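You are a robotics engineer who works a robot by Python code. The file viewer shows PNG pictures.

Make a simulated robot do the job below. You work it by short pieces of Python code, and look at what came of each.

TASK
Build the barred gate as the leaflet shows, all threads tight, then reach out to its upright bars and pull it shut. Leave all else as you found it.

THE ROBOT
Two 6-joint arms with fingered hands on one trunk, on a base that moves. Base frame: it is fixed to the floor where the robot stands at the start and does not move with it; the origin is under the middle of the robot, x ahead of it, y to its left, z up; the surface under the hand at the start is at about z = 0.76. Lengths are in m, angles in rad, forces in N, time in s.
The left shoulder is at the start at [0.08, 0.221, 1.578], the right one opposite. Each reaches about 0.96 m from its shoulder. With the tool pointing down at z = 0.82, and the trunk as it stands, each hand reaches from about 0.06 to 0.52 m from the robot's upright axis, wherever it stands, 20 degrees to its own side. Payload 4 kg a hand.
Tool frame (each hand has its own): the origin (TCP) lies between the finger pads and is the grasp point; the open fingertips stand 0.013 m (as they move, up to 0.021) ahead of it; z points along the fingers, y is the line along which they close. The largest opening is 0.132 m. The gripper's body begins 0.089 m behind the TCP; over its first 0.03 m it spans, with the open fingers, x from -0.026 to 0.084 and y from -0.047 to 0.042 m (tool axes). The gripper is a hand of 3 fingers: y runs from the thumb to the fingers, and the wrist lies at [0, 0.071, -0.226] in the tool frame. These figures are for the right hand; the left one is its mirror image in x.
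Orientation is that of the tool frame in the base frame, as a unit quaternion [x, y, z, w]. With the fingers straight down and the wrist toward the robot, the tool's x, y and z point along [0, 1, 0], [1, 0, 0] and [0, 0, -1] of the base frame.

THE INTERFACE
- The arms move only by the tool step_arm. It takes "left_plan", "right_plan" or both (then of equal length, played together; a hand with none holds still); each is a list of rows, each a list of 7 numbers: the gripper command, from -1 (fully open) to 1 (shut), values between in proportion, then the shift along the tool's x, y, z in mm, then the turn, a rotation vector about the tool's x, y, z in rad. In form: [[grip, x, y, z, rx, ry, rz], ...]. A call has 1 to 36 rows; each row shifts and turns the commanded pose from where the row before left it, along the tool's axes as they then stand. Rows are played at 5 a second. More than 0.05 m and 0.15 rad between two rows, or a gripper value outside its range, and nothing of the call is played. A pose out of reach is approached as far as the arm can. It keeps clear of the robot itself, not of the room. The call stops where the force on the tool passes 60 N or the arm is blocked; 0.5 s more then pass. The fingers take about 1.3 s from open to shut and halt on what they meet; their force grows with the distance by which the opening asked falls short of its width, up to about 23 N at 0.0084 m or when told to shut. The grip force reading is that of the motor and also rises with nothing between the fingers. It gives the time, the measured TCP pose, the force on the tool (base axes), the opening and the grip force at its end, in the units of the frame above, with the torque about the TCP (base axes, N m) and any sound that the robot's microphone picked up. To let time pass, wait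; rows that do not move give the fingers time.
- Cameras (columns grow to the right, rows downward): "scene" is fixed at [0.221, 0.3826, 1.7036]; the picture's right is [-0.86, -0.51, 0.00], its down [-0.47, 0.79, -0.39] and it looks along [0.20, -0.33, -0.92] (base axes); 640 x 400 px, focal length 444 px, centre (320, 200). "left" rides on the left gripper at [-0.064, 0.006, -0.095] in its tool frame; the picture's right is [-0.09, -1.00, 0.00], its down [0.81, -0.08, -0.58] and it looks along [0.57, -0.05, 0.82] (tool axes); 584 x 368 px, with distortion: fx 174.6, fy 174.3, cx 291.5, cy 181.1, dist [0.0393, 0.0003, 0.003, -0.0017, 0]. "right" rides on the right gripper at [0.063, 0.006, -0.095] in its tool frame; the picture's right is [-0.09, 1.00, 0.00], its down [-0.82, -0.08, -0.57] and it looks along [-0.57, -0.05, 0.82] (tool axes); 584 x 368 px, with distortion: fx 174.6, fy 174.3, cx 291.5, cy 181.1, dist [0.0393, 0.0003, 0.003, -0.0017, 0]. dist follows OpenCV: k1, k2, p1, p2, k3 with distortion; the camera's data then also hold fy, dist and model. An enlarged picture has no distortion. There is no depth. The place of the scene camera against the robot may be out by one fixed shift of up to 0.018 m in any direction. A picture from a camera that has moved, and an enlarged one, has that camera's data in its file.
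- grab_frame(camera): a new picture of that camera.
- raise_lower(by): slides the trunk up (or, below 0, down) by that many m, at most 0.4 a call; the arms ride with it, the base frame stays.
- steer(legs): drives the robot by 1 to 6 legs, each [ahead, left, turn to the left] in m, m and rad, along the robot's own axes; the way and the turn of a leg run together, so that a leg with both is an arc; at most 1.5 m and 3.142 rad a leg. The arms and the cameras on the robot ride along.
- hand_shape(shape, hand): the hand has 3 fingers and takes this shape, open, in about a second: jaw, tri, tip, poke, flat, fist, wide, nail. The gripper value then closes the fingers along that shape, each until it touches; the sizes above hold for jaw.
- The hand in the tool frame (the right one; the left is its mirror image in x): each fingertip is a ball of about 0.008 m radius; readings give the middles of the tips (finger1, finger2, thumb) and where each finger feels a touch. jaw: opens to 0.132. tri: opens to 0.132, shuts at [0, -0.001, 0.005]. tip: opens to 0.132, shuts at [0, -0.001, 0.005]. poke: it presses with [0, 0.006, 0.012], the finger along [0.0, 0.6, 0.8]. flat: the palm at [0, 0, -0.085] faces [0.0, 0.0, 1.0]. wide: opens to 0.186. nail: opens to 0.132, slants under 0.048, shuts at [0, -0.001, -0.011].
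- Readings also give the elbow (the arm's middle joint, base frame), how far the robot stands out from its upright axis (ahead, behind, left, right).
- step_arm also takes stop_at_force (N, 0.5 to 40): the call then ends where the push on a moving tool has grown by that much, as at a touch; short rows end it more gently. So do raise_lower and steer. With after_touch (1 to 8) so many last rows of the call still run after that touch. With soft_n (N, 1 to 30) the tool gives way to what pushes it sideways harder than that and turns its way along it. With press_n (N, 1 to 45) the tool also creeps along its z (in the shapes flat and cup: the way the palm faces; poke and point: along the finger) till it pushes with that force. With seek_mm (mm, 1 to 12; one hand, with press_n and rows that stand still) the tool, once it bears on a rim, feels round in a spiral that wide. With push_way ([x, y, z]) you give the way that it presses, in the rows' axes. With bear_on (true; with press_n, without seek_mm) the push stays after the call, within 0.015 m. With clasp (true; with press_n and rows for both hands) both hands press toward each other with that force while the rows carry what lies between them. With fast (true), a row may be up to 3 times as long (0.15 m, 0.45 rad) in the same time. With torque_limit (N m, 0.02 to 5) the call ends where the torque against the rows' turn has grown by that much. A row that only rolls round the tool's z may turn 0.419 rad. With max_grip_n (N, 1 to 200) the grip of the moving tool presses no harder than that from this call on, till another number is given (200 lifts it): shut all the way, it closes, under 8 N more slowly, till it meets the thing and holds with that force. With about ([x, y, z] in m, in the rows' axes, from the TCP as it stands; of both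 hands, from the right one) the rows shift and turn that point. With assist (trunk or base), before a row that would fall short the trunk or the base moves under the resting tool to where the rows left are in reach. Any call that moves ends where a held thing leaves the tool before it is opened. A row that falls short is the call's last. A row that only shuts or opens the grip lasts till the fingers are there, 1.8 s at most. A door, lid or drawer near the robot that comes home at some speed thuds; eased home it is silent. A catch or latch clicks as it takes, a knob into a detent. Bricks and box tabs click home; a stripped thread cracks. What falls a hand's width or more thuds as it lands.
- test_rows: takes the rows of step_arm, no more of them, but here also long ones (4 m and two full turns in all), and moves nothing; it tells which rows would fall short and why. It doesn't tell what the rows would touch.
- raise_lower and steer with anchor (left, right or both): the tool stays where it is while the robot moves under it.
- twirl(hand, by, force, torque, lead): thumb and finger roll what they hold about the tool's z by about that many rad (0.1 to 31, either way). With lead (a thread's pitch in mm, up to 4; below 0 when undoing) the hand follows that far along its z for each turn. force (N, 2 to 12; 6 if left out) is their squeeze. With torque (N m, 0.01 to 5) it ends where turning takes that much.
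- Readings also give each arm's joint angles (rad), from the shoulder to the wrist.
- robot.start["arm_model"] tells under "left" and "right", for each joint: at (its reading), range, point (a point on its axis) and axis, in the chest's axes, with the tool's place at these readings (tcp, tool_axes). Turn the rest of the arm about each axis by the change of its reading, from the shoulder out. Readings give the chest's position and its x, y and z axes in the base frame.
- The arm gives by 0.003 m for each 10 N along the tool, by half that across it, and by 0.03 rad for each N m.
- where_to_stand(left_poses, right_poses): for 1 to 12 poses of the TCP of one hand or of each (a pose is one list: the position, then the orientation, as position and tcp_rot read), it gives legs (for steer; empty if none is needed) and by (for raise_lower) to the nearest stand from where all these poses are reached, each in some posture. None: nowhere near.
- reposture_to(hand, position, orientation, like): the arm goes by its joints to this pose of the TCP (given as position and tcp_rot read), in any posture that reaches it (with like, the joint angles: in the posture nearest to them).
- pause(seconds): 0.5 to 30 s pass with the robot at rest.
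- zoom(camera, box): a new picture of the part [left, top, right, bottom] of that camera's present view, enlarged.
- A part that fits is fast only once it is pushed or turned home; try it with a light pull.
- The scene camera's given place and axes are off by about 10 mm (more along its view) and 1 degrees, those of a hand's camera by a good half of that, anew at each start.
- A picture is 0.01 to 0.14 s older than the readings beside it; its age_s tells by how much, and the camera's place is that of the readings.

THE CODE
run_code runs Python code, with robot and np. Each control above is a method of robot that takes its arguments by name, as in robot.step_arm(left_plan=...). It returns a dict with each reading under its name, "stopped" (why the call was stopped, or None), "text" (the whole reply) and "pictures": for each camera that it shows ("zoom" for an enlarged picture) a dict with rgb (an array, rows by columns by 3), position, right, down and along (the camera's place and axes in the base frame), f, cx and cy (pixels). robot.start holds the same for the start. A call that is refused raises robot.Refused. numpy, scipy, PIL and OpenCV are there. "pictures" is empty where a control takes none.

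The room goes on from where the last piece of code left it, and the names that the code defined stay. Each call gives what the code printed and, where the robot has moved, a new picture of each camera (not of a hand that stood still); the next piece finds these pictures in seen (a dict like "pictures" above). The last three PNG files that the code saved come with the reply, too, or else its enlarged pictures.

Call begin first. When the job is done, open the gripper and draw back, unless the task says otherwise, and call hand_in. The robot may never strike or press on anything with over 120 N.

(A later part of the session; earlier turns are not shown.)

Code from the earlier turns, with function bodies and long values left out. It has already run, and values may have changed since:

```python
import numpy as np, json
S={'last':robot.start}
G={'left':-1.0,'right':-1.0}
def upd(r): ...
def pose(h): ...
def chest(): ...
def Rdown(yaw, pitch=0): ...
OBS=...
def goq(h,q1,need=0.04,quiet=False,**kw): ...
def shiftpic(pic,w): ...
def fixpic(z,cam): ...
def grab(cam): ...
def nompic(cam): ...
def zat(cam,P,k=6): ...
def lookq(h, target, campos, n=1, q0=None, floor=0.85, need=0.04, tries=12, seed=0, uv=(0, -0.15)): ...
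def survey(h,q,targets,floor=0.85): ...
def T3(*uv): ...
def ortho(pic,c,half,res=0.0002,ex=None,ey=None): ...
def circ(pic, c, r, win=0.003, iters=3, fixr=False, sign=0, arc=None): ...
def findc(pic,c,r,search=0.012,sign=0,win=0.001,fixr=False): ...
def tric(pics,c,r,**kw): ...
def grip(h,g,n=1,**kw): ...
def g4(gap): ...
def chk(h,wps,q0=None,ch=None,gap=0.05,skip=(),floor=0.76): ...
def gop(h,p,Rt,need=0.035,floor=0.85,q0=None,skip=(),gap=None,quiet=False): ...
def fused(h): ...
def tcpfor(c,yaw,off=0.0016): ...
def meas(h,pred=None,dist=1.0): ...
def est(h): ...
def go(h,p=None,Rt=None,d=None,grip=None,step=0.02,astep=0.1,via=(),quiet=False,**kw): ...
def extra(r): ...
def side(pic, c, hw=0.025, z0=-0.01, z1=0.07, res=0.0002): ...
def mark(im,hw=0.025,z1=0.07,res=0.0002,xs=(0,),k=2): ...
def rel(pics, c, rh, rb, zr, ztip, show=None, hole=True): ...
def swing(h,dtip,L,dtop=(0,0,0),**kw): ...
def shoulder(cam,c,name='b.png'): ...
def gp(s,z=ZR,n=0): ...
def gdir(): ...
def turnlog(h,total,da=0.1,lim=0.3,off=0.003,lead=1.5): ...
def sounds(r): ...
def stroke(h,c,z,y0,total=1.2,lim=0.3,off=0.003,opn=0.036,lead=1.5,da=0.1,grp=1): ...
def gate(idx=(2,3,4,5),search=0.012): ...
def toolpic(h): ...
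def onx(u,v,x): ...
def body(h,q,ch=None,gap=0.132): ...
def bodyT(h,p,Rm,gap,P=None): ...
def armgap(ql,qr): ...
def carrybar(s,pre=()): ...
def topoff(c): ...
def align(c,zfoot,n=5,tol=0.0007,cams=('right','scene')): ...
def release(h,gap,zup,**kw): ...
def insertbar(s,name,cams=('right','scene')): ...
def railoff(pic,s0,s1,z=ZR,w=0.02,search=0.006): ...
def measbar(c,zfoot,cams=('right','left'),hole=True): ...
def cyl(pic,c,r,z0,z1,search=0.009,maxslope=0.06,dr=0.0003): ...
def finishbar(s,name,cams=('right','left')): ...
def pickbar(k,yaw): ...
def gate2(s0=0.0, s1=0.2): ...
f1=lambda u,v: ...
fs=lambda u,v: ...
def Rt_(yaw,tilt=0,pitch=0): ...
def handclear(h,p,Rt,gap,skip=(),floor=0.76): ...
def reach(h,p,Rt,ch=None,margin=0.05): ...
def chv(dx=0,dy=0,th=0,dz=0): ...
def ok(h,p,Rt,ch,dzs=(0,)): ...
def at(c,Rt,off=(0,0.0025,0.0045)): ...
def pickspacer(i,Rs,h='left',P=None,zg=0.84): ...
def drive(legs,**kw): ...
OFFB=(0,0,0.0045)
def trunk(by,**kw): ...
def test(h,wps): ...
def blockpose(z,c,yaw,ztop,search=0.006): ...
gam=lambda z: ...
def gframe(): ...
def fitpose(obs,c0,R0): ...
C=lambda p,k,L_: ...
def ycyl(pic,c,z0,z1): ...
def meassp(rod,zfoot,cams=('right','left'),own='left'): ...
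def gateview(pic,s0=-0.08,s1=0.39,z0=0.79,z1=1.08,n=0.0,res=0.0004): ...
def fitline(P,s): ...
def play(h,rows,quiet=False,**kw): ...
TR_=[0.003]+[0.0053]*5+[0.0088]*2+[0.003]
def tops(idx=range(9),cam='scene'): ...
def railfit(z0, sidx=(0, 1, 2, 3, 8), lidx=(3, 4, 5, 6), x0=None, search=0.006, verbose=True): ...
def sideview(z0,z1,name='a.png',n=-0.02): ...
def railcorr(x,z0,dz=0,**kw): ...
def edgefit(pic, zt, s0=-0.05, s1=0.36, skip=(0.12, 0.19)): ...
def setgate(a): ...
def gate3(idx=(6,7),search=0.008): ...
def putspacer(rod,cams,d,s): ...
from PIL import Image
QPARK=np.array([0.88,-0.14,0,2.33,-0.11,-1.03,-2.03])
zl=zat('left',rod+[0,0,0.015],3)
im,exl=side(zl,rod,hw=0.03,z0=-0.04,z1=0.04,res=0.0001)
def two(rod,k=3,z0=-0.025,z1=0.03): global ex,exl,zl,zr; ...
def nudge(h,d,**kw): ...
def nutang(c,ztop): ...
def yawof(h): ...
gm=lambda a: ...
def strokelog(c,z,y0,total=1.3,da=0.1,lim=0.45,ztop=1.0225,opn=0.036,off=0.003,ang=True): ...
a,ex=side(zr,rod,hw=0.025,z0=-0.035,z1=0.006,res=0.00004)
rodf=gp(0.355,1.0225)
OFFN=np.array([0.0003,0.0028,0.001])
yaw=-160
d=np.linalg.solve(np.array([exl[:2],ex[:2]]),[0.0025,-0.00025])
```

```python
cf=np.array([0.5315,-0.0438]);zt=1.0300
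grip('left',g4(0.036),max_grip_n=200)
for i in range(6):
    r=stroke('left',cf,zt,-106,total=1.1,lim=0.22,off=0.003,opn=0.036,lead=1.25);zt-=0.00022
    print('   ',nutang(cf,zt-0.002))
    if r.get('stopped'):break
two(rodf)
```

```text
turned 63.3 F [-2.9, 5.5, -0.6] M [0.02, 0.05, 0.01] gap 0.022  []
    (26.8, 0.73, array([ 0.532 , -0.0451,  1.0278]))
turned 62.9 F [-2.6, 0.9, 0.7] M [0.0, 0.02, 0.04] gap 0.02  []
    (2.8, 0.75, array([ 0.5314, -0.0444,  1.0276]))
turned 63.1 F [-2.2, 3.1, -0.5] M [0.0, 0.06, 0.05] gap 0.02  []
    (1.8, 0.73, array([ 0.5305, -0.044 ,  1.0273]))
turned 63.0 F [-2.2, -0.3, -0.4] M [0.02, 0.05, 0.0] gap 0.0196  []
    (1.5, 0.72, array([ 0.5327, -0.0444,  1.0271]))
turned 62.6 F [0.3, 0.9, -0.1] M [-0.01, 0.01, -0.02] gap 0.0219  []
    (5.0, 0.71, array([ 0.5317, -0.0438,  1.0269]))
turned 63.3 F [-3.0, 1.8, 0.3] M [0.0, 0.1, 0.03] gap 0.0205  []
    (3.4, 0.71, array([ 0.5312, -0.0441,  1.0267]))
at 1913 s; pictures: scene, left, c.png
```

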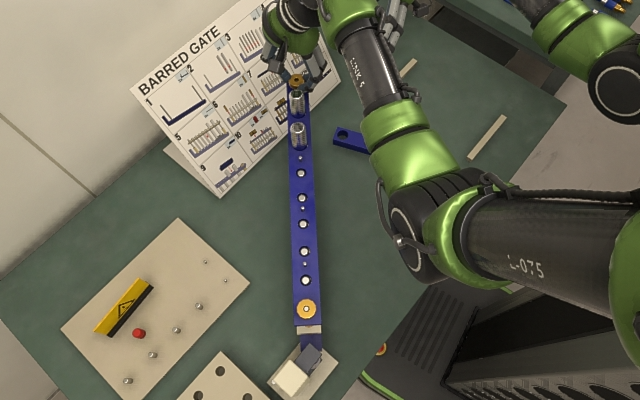

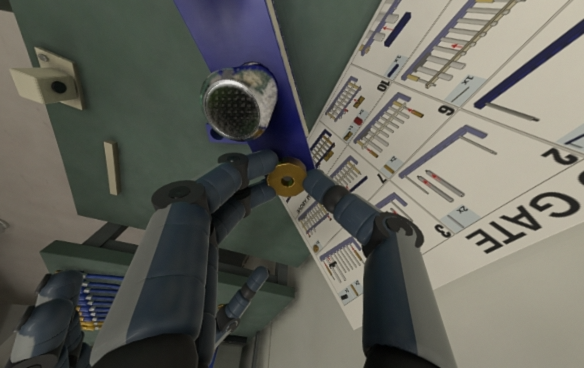

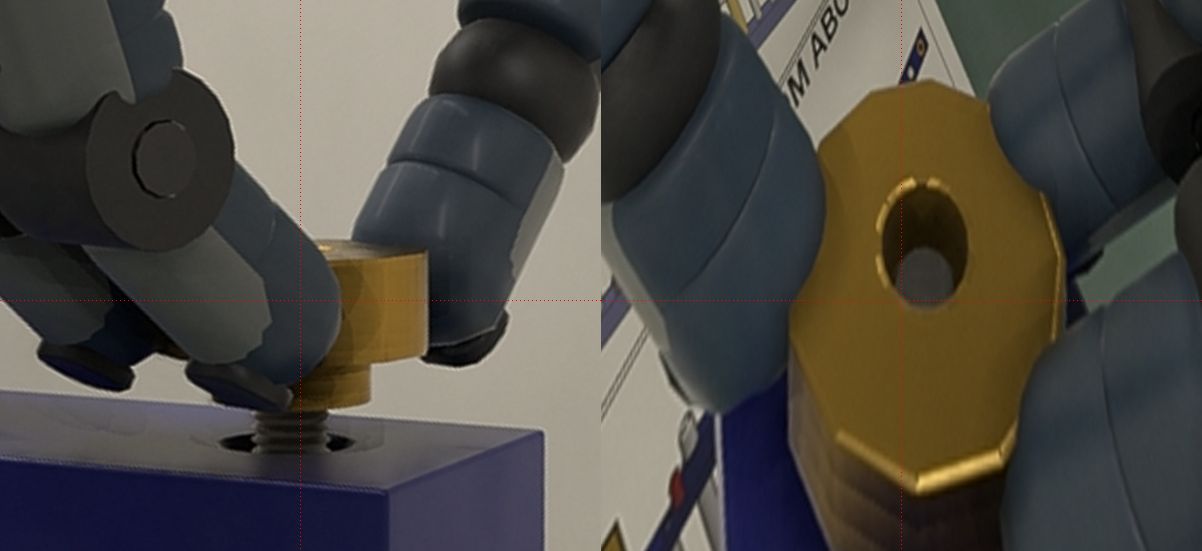

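```python
cf=cf+[-0.0003,0.0003]
for i in range(14):
    r=stroke('left',cf,max(zt,1.0256),-106,total=1.1,lim=0.22,off=0.003,opn=0.036,lead=1.25);zt-=0.00022
    if r.get('stopped'):break
two(rodf);print(zt,nutang(cf,zt-0.002))
```

```text
turned 62.9 F [-4.1, 4.8, -0.1] M [0.07, 0.07, 0.02] gap 0.02  []
turned 62.9 F [-3.2, 2.2, -0.1] M [0.03, 0.06, 0.01] gap 0.0188  []
turned 63.1 F [-2.9, 0.6, -2.2] M [-0.04, 0.06, 0.03] gap 0.0195  []
turned 63.3 F [-2.6, 0.4, -0.5] M [0.01, 0.07, 0.05] gap 0.0194  []
turned 63.0 F [-0.3, 0.6, -0.6] M [0.01, 0.05, -0.03] gap 0.0199  []
turned 62.9 F [-0.5, -2.5, 0.6] M [-0.05, 0.08, 0.02] gap 0.0203  []
turned 63.1 F [-1.3, 3.3, -0.1] M [0.03, 0.03, 0.01] gap 0.0193  []
turned 63.1 F [-1.1, 2.8, -1.3] M [0.0, 0.01, 0.04] gap 0.0182  []
turned 63.1 F [0.5, -3.0, -0.5] M [0.02, 0.04, 0.04] gap 0.02  []
turned 63.0 F [-1.6, 3.9, -0.3] M [0.03, 0.09, 0.02] gap 0.0187  []
turned 63.0 F [-2.6, 0.1, 0.1] M [0.0, 0.05, 0.0] gap 0.0201  []
turned 63.1 F [0.4, -1.7, 0.0] M [0.0, 0.06, 0.04] gap 0.02  []
turned 63.1 F [-3.1, 3.1, -0.2] M [0.02, 0.06, 0.0] gap 0.019  []
turned 63.0 F [-1.4, 0.4, -0.7] M [-0.05, 0.08, 0.05] gap 0.0205  []
1.0255999999999978 (19.4, 0.78, array([ 0.5312, -0.0448,  1.0236]))
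at 2038 s; pictures: scene, c.png
```

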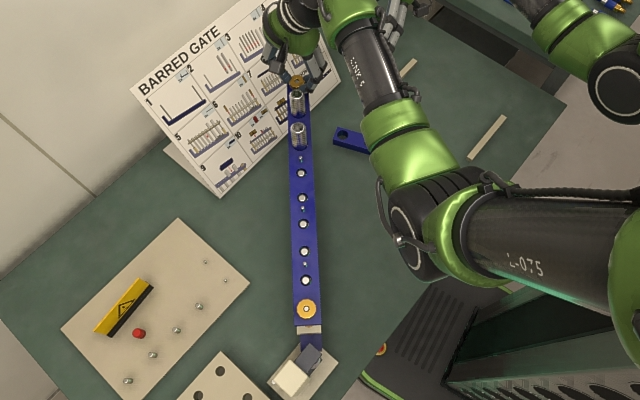

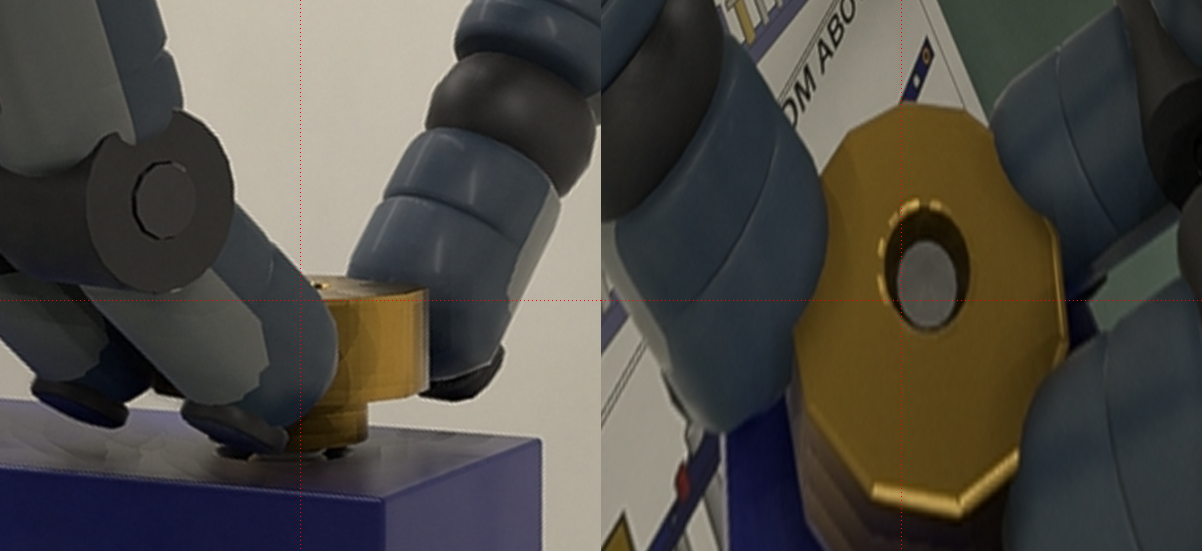

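```python
for i in range(4):
    r=strokelog(cf,1.0252,-106,total=1.1,da=0.1,lim=0.33,ztop=1.0235)
    if r.get('stopped') or abs(r['left_moment'][2])>0.2:break
two(rodf)
```

```text
(-111.0, 0.02, 28.1) (-117.0, 0.0, 4.2) (-123.0, -0.02, 9.8) (-129.0, 0.08, 15.7) (-134.0, 0.02, 21.4) (-140.0, 0.02, 27.0) (-146.0, 0.04, 3.1) (-151.0, 0.06, 8.5) (-158.0, 0.04, 14.7) (-163.0, 0.06, 20.4) (-169.0, 0.03, 26.6)
F [-4.0, 3.8, 0.4] gap 0.0201 
(-111.0, 0.02, 0.8) (-117.0, 0.03, 6.5) (-123.0, 0.02, 12.1) (-129.0, 0.04, 18.0) (-134.0, 0.01, 23.2) (-140.0, 0.0, 28.8) (-146.0, 0.03, 4.9) (-152.0, 0.02, 10.4) (-157.0, 0.02, 16.1) (-163.0, 0.02, 21.9) (-169.0, 0.04, 27.5)
F [-2.0, 3.3, 0.0] gap 0.02 
(-111.0, 0.08, 27.8) (-117.0, 0.04, 3.8) (-123.0, -0.02, 8.8) (-129.0, 0.04, 14.6) (-134.0, 0.04, 19.6) (-140.0, 0.04, 25.4) (-146.0, 0.03, 0.9) (-151.0, 0.0, 6.4) (-158.0, 0.01, 12.1) (-163.0, 0.02, 17.6) (-169.0, 0.03, 22.8)
F [-2.7, 2.6, 0.0] gap 0.0201 
(-112.0, 0.07, 1.3) (-117.0, 0.09, 5.7) (-123.0, 0.14, 10.2) (-129.0, 0.19, 14.7) (-134.0, 0.21, 17.1) (-140.0, 0.2, 18.3) (-146.0, 0.16, 18.2) (-152.0, 0.23, 18.1) (-157.0, 0.23, 18.5) (-163.0, 0.05, 0.0) (-169.0, 0.0, 5.8)
F [0.8, -2.9, -1.1] gap 0.0206
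at 2099 s; pictures: scene, c.png
```

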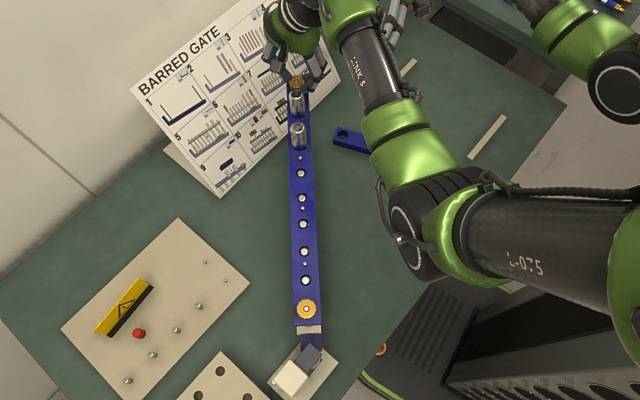

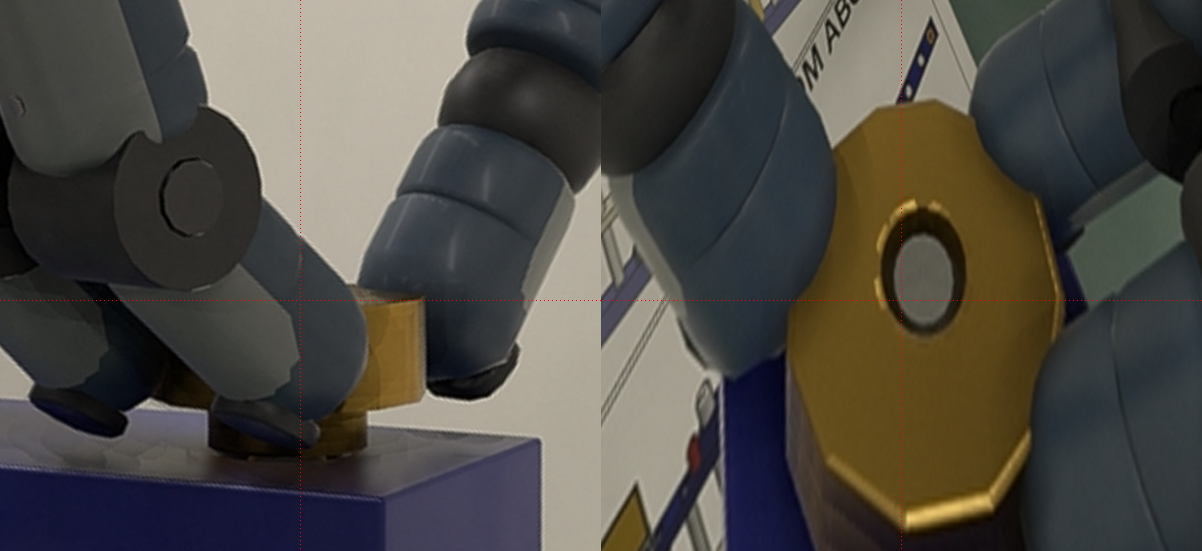

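```python
print(S['last'].get('heard'))
r=strokelog(cf,1.0250,-106,total=1.1,da=0.05,lim=0.36,ztop=1.0232)
two(rodf)
```

```text
snap
(-108.0, 0.01, 9.9) (-111.0, 0.02, 12.9) (-114.0, 0.02, 15.9) (-117.0, 0.01, 18.6) (-120.0, 0.01, 21.4) (-123.0, 0.06, 23.9) (-125.0, 0.21, 23.7) (-128.0, 0.26, 23.7) (-131.0, 0.26, 23.8) (-134.0, 0.27, 23.8) (-137.0, 0.04, 23.8) (-140.0, 0.11, 24.0) (-143.0, 0.14, 24.2) (-145.0, 0.13, 24.0) (-148.0, 0.2, 24.0) (-151.0, 0.26, 23.8) (-154.0, 0.33, 23.8) (-157.0, 0.32, 23.7) (-159.0, 0.41, 23.9)
F [3.2, -3.4, 0.1] gap 0.0195
at 2119 s; pictures: scene, left, c.png
```

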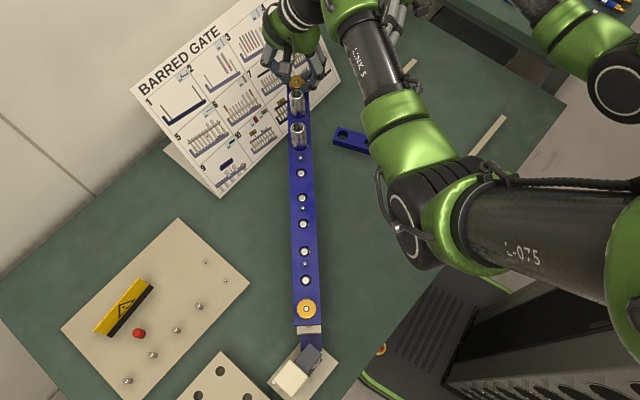

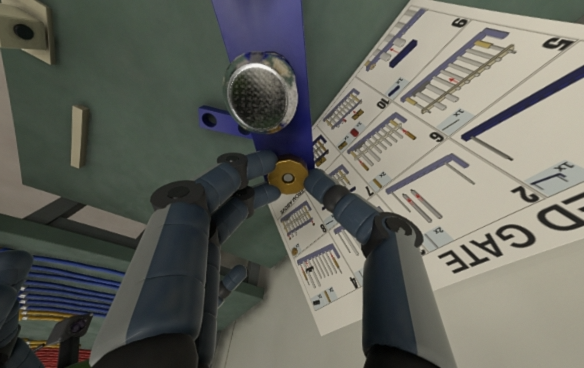

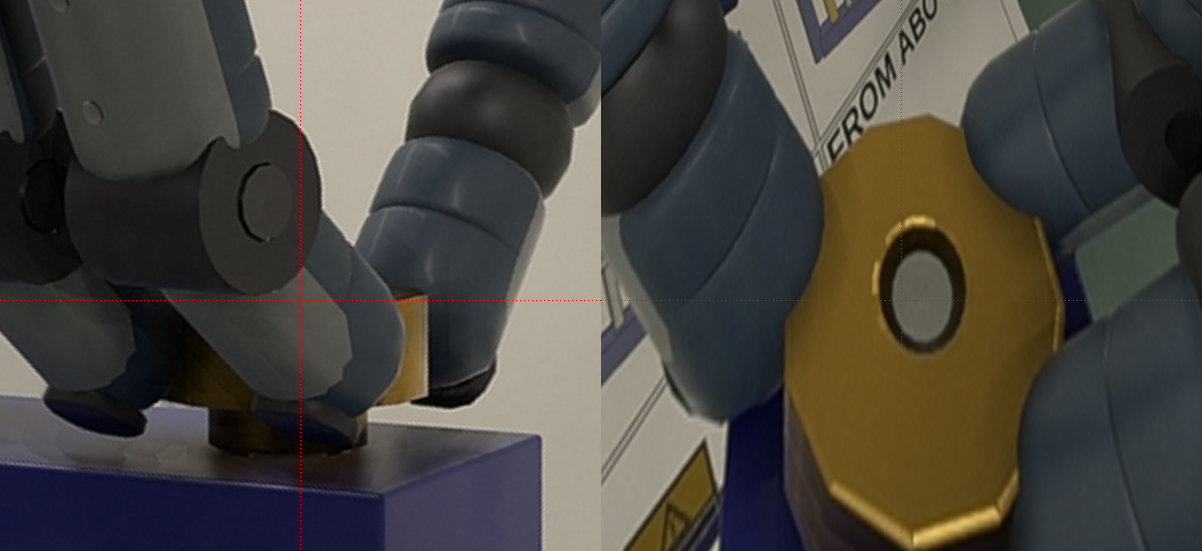

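```python
grip('left',g4(0.04),2)
go('left',tcpfor((cf[0],cf[1],1.05),-150,0.003),Rdown(-150),quiet=True)
print(nutang(cf,1.0232))
go('left',tcpfor((cf[0],cf[1],1.10),-145,0.003),Rdown(-145),quiet=True)
gate3()
ims=[]
for s in (0.3,0.235):
    c=gp(s,1.060)
    go('left',tcpfor((c[0],c[1],1.088),-145,0.003),Rdown(-145),quiet=True)
    z=zat('left',c,6);f=findc(z,c,TR_[6],search=0.004);print(f,gframe().inv().apply(f[0]-c))
    u_,n_=gdir()
    ims.append(gm(ortho(z,f[0],0.015,0.00005,ex=u_,ey=-n_)))
Image.fromarray(np.hstack(ims)).save('c.png')
```

```text
(23.5, 0.8, array([ 0.532 , -0.0436,  1.0232]))
gate -55.23 [-0.16 -0.14]
(array([0.4999, 0.0009, 1.06  ]), np.float64(0.00935556376467918), 0.00015472921583637244, 0.7777777777777778) [ 0.0005 -0.0015  0.    ]
(array([0.4622, 0.0549, 1.06  ]), np.float64(0.008868549729109028), 0.00012304905455124681, 0.9777777777777777) [-0.0003 -0.0017  0.    ]
at 2126 s; pictures: scene, left, c.png
```

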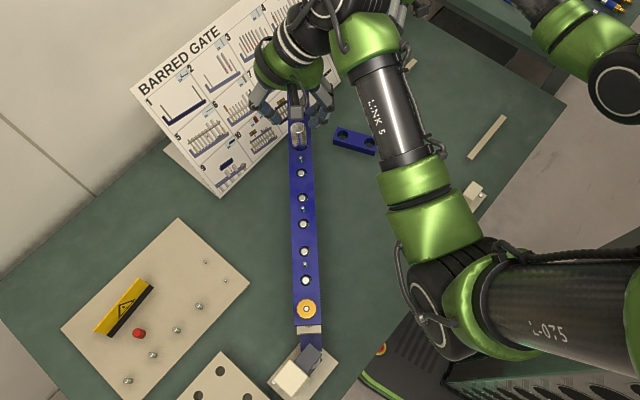

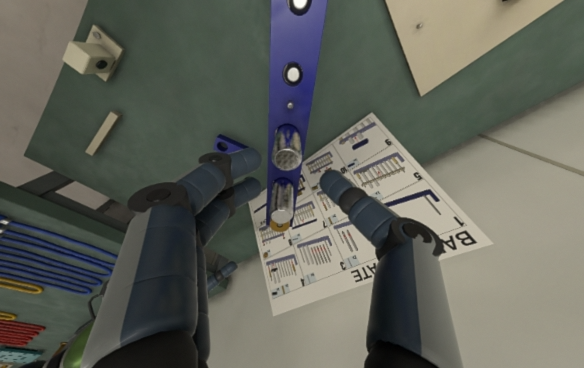

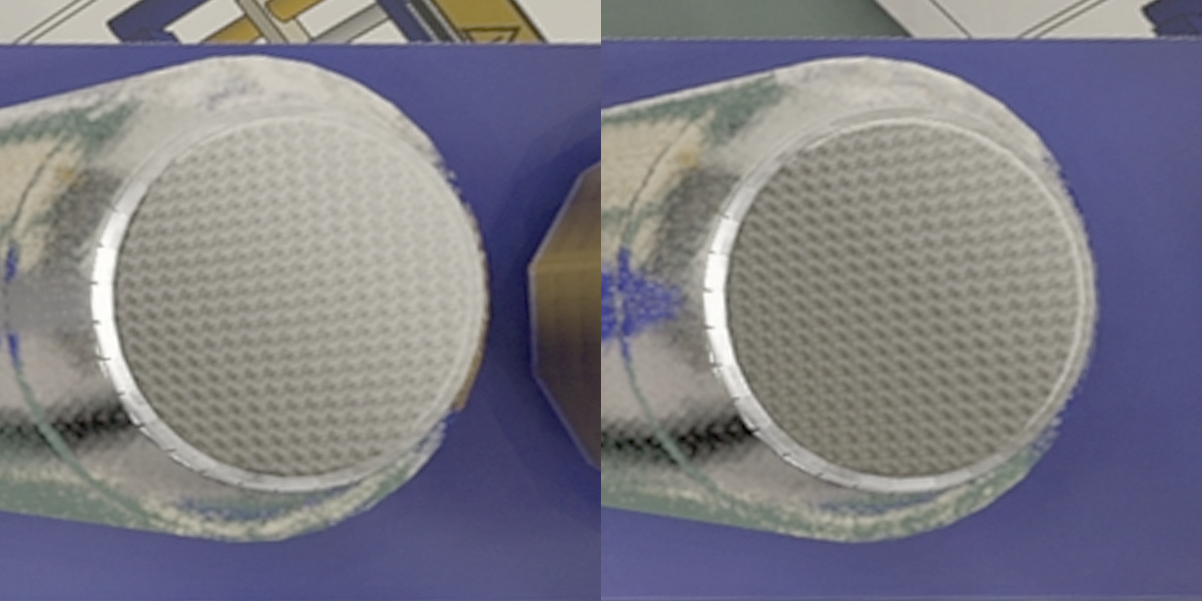

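```python
BC={0.3:np.array([0.5003,0.0013]),0.235:np.array([0.4625,0.0551])}
for yw in (-110,-140,-170):
    for s in (0.235,0.3):
        c=BC[s];chk('left',[(tcpfor((c[0],c[1],1.055),yw,0.003),Rdown(yw))],gap=0.036,skip=('H1',) if s==0.235 else ('H0',))
c=BC[0.235]
r=strokelog(c,1.055,-112,total=0.95,da=0.05,lim=0.55,ang=False)
print(r['left_fingertips'])
```

```text
[0.464 0.058 1.055] [-0.63  0.19  1.67 -0.73 -1.96 -1.55] err 0.0068 elbow [0.17 0.19 1.21] (0.0203, 'H0')
[0.501 0.004 1.055] [-0.68  0.37  1.43 -0.71 -1.96 -1.47] err 0.0 elbow [0.21 0.15 1.24] (0.0317, 'top0')
[0.465 0.057 1.055] [-0.64  0.11  1.79 -0.68 -1.67 -1.96] err 0.0 elbow [0.14 0.21 1.21] (0.0327, 'top0')
[0.503 0.003 1.055] [-0.68  0.27  1.57 -0.68 -1.66 -1.89] err 0.0 elbow [0.18 0.17 1.22] (0.0327, 'top0')
[0.465 0.056 1.055] [-0.6   0.03  1.88 -0.47 -1.39 -2.41] err 0.0 elbow [0.12 0.23 1.2 ] (0.0319, 'top0')
[0.503 0.002 1.055] [-0.65  0.19  1.68 -0.5  -1.38 -2.35] err 0.0 elbow [0.16 0.19 1.21] (0.0268, 'H1')
(-115.0, 0.15) (-117.0, 0.29) (-120.0, 0.33) (-123.0, 0.41) (-126.0, 0.3) (-129.0, 0.29) (-132.0, 0.29) (-134.0, 0.35) (-137.0, 0.41) (-140.0, 0.35) (-143.0, 0.22) (-146.0, 0.25) (-149.0, 0.34) (-152.0, 0.33) (-154.0, 0.37) (-157.0, 0.33) (-160.0, 0.27) (-163.0, 0.36) (-166.0, 0.35)
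F [1.8, -8.4, -1.1] gap 0.0143 
[[-0.0118, 0.0188, 0.0069], [0.0121, 0.0083, 0.004], [0.0003, -0.0145, 0.0032]]
at 2145 s; pictures: scene, left
```

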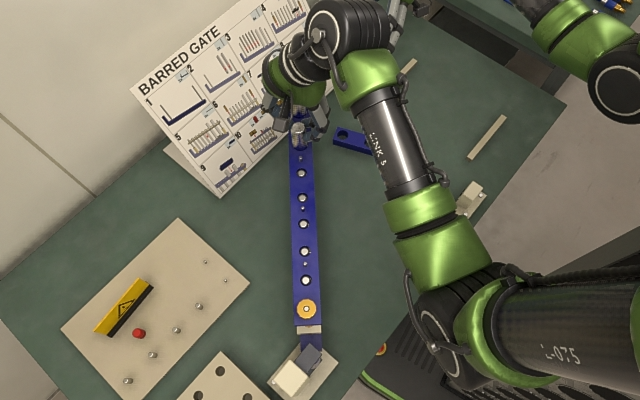

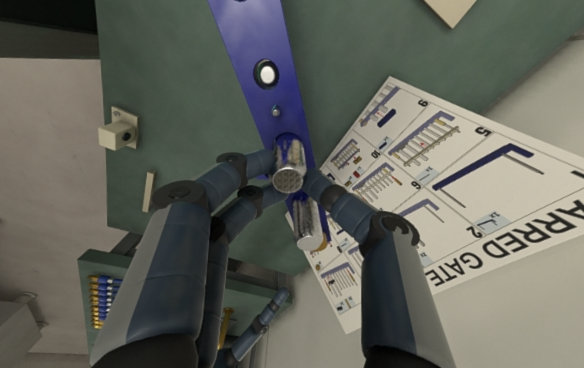

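```python
grip('left',g4(0.04),2)
go('left',tcpfor((c[0],c[1],1.09),-150,0.003),Rdown(-150),quiet=True)
gate3()
c=gp(0.3)[:2]+gdir()[1][:2]*-0.001
go('left',tcpfor((c[0],c[1],1.09),-130,0.003),Rdown(-130),quiet=True)
r=strokelog(c,1.055,-112,total=0.95,da=0.05,lim=0.55,ang=False)
grip('left',g4(0.04),2)
go('left',tcpfor((c[0],c[1],1.09),-150,0.003),Rdown(-150),quiet=True)
import linecache
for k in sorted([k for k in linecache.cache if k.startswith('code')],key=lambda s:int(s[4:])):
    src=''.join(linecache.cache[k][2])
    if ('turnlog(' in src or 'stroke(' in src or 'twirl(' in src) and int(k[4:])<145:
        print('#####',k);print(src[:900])
```

```text
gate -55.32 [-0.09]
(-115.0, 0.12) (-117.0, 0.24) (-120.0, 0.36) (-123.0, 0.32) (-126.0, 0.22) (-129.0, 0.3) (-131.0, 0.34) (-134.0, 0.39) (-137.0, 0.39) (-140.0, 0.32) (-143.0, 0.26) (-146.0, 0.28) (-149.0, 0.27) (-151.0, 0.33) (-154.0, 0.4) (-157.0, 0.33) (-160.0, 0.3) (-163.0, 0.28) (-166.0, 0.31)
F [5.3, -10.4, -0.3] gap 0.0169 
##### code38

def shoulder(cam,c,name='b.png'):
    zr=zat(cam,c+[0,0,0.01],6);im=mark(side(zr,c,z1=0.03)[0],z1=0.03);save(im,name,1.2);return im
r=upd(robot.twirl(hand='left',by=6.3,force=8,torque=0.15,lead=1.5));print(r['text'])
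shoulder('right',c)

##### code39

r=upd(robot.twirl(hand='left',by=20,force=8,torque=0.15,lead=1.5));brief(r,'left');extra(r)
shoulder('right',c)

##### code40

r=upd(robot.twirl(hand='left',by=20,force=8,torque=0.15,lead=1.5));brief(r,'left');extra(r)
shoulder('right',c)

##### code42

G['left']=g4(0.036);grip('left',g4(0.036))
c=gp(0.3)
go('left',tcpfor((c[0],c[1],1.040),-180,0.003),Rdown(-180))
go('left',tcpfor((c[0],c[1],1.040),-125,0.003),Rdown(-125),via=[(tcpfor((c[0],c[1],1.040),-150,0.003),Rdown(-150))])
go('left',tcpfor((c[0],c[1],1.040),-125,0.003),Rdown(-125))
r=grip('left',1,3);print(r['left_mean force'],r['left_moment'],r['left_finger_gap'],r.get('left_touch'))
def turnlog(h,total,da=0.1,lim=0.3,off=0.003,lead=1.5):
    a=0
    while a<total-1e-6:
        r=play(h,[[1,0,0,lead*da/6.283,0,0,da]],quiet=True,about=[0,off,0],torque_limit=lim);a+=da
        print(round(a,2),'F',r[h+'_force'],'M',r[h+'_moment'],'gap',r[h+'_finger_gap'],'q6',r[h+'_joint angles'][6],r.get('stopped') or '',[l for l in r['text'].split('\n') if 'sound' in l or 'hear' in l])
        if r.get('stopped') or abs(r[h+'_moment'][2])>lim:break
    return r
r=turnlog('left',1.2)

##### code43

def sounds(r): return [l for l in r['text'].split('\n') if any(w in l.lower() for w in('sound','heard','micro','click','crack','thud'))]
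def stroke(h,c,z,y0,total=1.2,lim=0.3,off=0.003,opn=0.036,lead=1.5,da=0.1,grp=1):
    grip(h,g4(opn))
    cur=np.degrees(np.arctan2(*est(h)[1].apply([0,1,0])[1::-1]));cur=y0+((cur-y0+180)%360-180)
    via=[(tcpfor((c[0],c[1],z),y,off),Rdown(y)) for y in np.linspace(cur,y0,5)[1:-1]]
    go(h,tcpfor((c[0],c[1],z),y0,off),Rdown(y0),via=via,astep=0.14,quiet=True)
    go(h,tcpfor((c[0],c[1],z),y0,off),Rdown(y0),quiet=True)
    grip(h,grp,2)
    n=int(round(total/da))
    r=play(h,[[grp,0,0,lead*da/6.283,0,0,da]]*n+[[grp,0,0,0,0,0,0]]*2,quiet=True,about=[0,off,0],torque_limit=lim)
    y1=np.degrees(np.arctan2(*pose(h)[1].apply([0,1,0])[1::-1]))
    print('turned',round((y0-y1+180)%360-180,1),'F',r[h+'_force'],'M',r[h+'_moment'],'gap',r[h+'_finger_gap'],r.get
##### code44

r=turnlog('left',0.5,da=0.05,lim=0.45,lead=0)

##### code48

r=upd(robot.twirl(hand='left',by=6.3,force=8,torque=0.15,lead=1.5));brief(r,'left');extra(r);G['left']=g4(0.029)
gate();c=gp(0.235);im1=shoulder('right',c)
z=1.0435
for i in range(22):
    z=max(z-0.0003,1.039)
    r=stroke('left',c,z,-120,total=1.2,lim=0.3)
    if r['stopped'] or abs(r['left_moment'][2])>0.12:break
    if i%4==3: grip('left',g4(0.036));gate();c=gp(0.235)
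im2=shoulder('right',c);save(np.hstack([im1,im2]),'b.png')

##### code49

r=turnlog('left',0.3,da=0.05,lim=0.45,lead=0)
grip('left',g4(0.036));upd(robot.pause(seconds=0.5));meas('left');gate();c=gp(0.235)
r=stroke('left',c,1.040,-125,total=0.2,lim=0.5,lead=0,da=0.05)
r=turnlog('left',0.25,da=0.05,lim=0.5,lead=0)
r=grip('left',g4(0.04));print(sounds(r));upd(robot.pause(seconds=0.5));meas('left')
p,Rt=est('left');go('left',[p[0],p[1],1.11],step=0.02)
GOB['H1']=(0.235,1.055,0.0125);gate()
at 2174 s; pictures: scene, left, 2317_zoom.png, 2318_zoom.png
```

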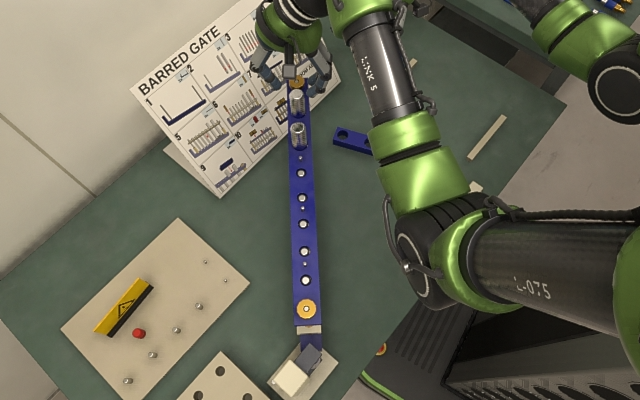

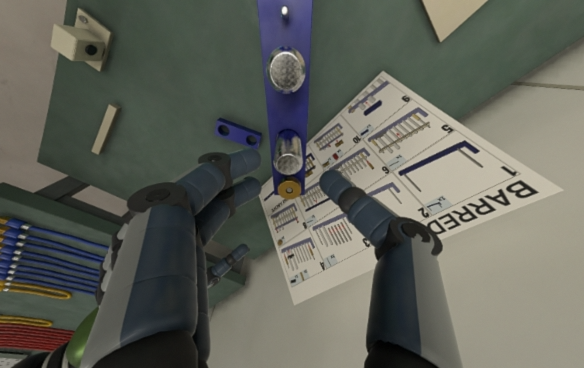

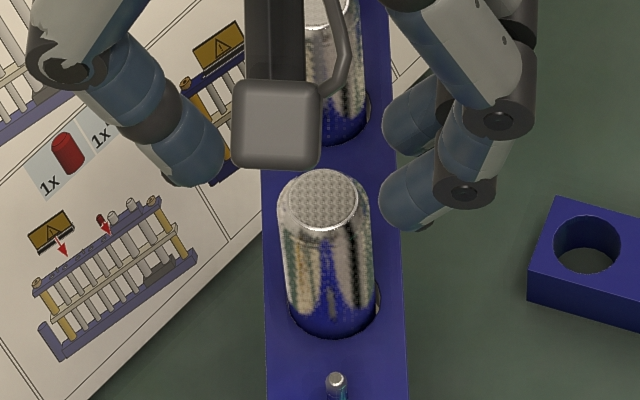

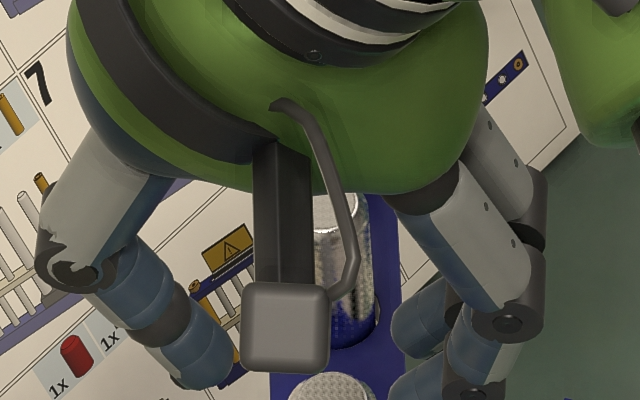

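```python
zs=zat('scene',np.array([0.42,-0.11,0.784]),5)
cb,yb=blockpose(zs,(0.42,-0.11),18,0.7835,search=0.015);print(cb,yb)
cb,yb=blockpose(zs,cb,yb,0.7835,search=0.004);print(cb,yb)
Image.fromarray(gm(ortho(zs,cb,0.07,0.0002))).save('a.png')
OBS['farnut']=(gp(0.355,1.010),gp(0.355,1.012),0.016)
for bx,by_,dz in [(0,0.04,-0.1),(0,-0.05,-0.1),(0,-0.13,-0.08),(0,-0.13,-0.12),(0.02,-0.13,-0.12)]:
    print(bx,by_,dz)
    chk('left',[(np.array([cb[0],cb[1],z]),Rdown(yb-90)) for z in (0.9,0.778)],ch=chv(bx,by_,0,dz),gap=0.056,floor=0.6)
```

```text
fit 0.64 0.67 pitch 0.0671
[ 0.4327 -0.1076  0.7835] -1.7934812437695977
   fit 0.62 0.68 pitch 0.0669
[ 0.4327 -0.1076  0.7835] -1.7045249017662403
0 0.04 -0.1
[ 0.433 -0.108  0.9  ] [-0.89  0.59  0.86 -0.48 -1.96 -0.8 ] err 0.0245 elbow [0.23 0.07 1.19] (0.0455, 'top0')
[ 0.433 -0.108  0.778] [-0.89  0.76  0.21 -0.43 -1.52 -0.57] err 0.0117 elbow [0.26 0.04 1.23] (0.0523, 'mid0')
0 -0.05 -0.1
[ 0.433 -0.108  0.9  ] [-0.76  0.3   1.3  -0.56 -1.96 -1.  ] err 0.0388 elbow [0.19 0.07 1.13] (0.0377, 'top0')
[ 0.433 -0.108  0.778] [-0.78  0.4   0.84 -0.5  -1.74 -0.78] err 0.0 elbow [0.21 0.04 1.15] (0.0513, 'mid0')
0 -0.13 -0.08
[ 0.433 -0.108  0.9  ] [-0.64  0.15  1.48 -0.61 -1.96 -1.12] err 0.0175 elbow [0.15 0.03 1.13] (0.0468, 'top0')
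[ 0.433 -0.108  0.778] [-0.65  0.24  1.02 -0.55 -1.69 -0.9 ] err 0.0 elbow [0.18 0.01 1.14] (0.0513, 'mid0')
0 -0.13 -0.12
[ 0.433 -0.108  0.9  ] [-0.62  0.12  1.6  -0.63 -1.96 -1.2 ] err 0.0419 elbow [0.15 0.04 1.09] (0.0372, 'top0')
[ 0.433 -0.108  0.778] [-0.65  0.2   1.2  -0.57 -1.81 -0.97] err 0.0 elbow [0.17 0.02 1.1 ] (0.0513, 'mid0')
0.02 -0.13 -0.12
[ 0.433 -0.108  0.9  ] [-0.64  0.06  1.66 -0.62 -1.96 -1.18] err 0.0479 elbow [0.15 0.05 1.09] (0.0351, 'mid0')
[ 0.433 -0.108  0.778] [-0.68  0.15  1.27 -0.56 -1.84 -0.96] err 0.0 elbow [0.17 0.03 1.09] (0.0513, 'mid0')
at 2174 s; pictures: a.png
```

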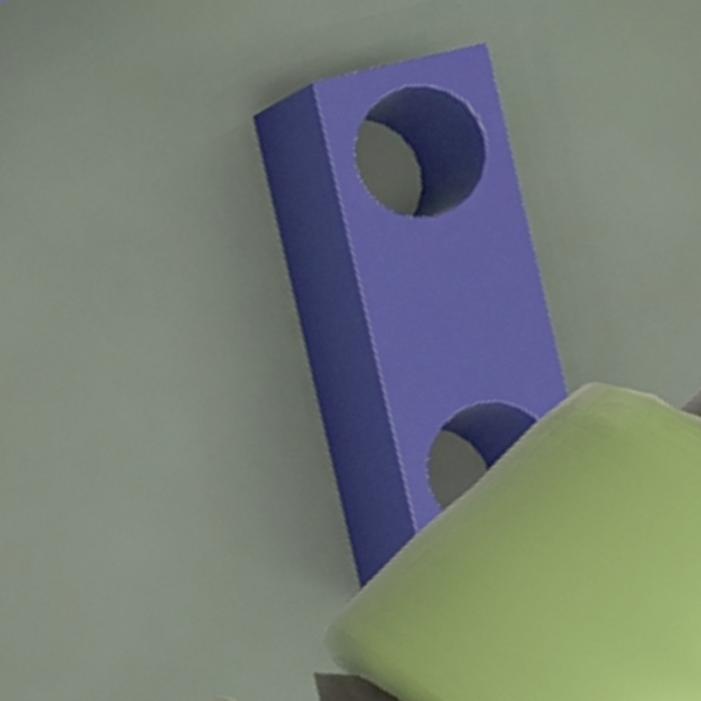

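```python
goq('right',QPARK,floor=0.9,quiet=True)
go('left',[0.42,0.02,1.12],Rdown(-125),via=[(est('left')[0]+[0,0,0.03],None)],quiet=True)
x,y,th=S['last']['robot x, y, heading']
drive([[-0.02-x,-0.13-y,0]])
upd(robot.hand_shape(shape='jaw',hand='left'));G['left']=-1;grip('left',g4(0.06))
print(pose('left')[0],chest())
cb=np.array([0.441,-0.129,0.7835]);yb=12.8
for dz in (-0.04,-0.07):
    cp,cR=chest();ch=(cp+[0,0,dz],cR)
    chk('left',[(np.array([cb[0],cb[1],z]),Rdown(yb-90)) for z in (0.9,0.83,0.775)],ch=ch,gap=0.056,floor=0.6)
```

```text
!! ['left hand out of reach, approached as far as the arm can: row 7 (row 7: joint 5 at its end (1 is at the shoulder); short by 0.009 m and 0.052 rad)']
base [-0.0136, -0.1275, 0.005]  []
[ 0.4103 -0.144   1.1191] (array([-0.0157, -0.1293,  1.5767]), array([[ 1.    , -0.0045,  0.0014],
       [ 0.0045,  1.    , -0.001 ],
       [-0.0014,  0.001 ,  1.    ]]))
[ 0.441 -0.129  0.9  ] [-0.63  0.32  1.14 -0.48 -1.96 -0.8 ] err 0.0109 elbow [0.19 0.   1.19] (0.0552, 'top0')
[ 0.441 -0.129  0.83 ] [-0.63  0.4   0.82 -0.44 -1.77 -0.68] err 0.0 elbow [ 0.21 -0.02  1.21] (0.0631, 'top0')
[ 0.441 -0.129  0.775] [-0.63  0.64  0.21 -0.44 -1.42 -0.52] err 0.0053 elbow [ 0.26 -0.06  1.26] (0.0578, 'mid0')
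[ 0.441 -0.129  0.9  ] [-0.61  0.31  1.21 -0.49 -1.96 -0.85] err 0.0333 elbow [0.18 0.01 1.16] (0.0457, 'top0')
[ 0.441 -0.129  0.83 ] [-0.63  0.36  0.99 -0.46 -1.88 -0.74] err 0.0 elbow [ 0.19 -0.01  1.17] (0.0631, 'top0')
[ 0.441 -0.129  0.775] [-0.63  0.47  0.63 -0.44 -1.65 -0.63] err 0.0 elbow [ 0.22 -0.03  1.19] (0.0566, 'mid0')
at 2185 s; pictures: scene, right, left
```

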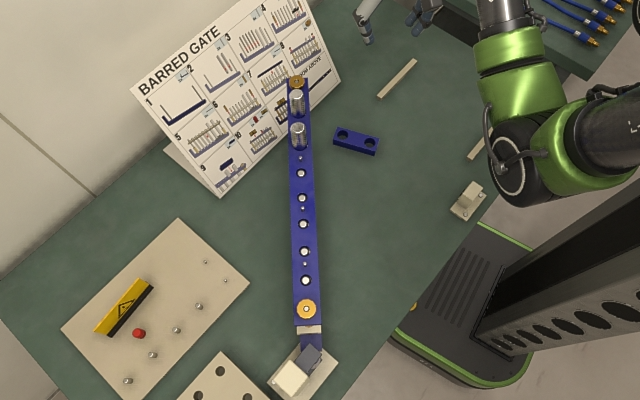

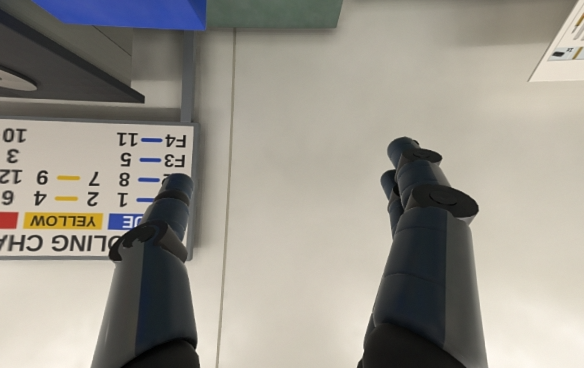

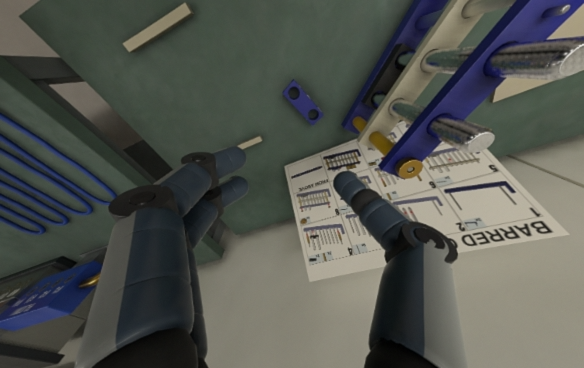

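```python
go('left',[0.425,-0.135,1.0],Rdown(-125),step=0.03,quiet=True)
trunk(-0.07)
wps=[([0.435,-0.13,0.88],Rdown(-105)),([cb[0],cb[1],0.825],Rdown(yb-90))]
chk('left',wps,gap=0.06,floor=0.6)
go('left',*wps[1],via=wps[:1],step=0.02)
zs=zat('left',cb,2)
cb,yb=blockpose(zs,cb,yb,0.7835,search=0.008);print(cb,yb)
Image.fromarray(gm(ortho(zs,cb,0.07,0.0002))).save('a.png');print(OFFB)
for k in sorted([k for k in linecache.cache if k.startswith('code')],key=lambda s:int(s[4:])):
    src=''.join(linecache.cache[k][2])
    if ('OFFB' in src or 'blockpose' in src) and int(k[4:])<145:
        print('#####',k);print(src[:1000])
```

```text
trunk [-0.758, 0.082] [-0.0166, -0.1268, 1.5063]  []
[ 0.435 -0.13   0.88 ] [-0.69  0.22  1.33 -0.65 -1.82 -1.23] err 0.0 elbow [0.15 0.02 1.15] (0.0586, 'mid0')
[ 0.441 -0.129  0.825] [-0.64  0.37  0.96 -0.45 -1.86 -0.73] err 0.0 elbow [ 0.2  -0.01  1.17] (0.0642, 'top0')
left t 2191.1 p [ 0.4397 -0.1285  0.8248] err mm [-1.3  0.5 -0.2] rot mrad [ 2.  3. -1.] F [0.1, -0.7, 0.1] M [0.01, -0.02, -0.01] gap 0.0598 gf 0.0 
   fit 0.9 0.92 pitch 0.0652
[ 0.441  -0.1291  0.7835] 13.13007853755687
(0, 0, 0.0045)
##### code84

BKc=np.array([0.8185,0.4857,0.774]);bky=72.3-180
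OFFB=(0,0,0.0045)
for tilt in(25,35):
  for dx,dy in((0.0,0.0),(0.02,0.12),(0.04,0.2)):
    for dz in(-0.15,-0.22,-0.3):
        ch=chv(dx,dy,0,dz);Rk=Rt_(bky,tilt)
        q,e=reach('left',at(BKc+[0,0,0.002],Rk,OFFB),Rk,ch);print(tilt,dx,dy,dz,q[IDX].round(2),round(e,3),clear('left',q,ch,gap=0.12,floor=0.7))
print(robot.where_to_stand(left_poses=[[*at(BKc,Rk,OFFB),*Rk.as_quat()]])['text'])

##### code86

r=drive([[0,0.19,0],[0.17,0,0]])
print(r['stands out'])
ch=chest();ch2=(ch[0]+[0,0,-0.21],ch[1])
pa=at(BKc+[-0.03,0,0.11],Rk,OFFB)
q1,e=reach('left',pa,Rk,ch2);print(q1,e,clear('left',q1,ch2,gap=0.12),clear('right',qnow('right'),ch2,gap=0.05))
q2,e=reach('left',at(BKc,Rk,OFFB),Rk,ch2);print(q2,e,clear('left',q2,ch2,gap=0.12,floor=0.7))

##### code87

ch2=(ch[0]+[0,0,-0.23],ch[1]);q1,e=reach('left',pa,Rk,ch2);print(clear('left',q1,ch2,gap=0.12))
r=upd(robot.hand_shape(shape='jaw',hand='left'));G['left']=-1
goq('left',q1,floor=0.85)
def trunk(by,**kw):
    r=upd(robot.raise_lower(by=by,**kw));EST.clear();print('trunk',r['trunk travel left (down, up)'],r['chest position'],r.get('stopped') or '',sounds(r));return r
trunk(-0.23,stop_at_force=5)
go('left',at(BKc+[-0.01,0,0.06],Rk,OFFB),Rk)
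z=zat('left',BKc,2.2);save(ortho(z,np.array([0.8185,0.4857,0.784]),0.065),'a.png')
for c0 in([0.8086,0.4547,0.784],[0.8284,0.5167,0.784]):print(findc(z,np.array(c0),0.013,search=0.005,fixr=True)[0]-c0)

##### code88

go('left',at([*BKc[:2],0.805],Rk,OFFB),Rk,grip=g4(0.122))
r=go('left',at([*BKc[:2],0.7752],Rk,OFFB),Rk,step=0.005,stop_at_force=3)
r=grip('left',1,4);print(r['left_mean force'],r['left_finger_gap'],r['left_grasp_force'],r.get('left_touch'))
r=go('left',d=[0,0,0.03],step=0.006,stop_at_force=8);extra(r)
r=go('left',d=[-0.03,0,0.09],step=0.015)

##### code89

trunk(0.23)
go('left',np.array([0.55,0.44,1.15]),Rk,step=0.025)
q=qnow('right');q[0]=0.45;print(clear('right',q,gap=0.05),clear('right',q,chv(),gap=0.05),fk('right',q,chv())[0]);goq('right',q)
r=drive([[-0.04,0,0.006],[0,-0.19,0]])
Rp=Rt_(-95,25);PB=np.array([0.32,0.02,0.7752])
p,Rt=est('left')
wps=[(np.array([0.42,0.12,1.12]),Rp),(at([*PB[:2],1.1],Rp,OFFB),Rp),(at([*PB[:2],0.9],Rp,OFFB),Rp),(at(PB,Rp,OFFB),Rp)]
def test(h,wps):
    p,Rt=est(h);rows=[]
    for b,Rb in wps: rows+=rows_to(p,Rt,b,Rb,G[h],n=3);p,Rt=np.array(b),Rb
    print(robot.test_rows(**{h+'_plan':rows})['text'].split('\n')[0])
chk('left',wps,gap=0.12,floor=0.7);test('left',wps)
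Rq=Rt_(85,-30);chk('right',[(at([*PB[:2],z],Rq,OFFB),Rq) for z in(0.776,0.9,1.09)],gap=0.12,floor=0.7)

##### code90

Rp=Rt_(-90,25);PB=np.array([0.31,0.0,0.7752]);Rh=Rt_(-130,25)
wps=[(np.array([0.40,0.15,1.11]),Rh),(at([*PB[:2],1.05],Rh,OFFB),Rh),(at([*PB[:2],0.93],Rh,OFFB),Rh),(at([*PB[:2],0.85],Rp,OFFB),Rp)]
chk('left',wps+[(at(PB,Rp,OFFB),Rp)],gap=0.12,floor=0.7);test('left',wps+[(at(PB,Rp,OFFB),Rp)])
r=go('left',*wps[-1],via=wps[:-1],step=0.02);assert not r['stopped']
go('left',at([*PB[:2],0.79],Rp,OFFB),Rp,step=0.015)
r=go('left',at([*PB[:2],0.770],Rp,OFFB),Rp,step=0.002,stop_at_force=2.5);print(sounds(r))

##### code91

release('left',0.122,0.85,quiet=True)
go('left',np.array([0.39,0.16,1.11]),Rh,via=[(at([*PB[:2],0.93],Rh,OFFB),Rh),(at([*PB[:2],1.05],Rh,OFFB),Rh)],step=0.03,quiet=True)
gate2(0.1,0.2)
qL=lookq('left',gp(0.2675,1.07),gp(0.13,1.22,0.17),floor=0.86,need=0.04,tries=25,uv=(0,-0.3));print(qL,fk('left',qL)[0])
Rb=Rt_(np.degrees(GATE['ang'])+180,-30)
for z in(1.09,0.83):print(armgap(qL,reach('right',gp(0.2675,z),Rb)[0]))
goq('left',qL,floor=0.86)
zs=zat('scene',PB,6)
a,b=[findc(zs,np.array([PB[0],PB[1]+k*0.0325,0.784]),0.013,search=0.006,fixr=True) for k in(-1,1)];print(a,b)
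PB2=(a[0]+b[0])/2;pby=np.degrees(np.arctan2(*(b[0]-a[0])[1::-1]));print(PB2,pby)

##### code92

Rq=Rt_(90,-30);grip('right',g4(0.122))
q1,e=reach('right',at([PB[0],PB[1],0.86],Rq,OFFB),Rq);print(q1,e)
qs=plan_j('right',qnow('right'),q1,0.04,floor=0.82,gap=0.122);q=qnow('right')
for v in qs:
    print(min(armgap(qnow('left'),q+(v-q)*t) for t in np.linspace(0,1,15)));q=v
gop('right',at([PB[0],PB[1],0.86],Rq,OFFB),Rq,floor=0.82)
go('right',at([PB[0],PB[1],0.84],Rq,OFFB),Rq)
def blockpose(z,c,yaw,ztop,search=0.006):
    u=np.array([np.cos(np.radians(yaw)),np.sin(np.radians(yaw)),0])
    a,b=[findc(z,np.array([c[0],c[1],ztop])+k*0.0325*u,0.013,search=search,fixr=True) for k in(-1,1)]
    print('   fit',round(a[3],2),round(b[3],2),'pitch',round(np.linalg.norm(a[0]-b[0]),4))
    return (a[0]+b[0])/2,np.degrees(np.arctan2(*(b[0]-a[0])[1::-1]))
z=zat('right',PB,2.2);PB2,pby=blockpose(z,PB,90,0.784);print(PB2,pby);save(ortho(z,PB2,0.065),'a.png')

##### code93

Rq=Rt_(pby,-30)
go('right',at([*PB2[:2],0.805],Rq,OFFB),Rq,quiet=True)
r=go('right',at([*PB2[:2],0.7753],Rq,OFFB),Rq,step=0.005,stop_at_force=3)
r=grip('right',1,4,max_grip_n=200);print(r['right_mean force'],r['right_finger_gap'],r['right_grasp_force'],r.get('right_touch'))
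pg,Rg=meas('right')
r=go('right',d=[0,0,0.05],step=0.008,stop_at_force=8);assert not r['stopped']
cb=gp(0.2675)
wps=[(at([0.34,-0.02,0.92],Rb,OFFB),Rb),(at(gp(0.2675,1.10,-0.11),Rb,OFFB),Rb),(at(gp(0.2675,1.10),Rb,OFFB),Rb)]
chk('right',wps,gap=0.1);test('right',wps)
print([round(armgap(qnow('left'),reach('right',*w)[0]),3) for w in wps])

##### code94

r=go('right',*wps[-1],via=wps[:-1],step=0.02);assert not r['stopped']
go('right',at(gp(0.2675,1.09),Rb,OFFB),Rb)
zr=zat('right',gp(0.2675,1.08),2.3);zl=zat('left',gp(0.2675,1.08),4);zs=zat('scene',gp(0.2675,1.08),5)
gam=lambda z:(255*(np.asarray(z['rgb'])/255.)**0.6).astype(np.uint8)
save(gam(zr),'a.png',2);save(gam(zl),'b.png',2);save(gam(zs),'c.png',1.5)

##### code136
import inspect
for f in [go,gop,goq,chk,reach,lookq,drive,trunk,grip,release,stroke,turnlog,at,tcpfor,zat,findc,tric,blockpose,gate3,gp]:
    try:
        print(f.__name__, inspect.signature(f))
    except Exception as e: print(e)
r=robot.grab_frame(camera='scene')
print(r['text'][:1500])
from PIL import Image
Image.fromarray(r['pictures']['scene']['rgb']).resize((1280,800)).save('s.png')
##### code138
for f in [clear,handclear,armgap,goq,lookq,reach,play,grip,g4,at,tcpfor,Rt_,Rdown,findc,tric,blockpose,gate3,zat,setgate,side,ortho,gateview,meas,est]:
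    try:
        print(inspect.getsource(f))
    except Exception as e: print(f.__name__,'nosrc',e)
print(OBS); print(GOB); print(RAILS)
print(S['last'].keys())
at 2191 s; pictures: scene, right, left, a.png
```

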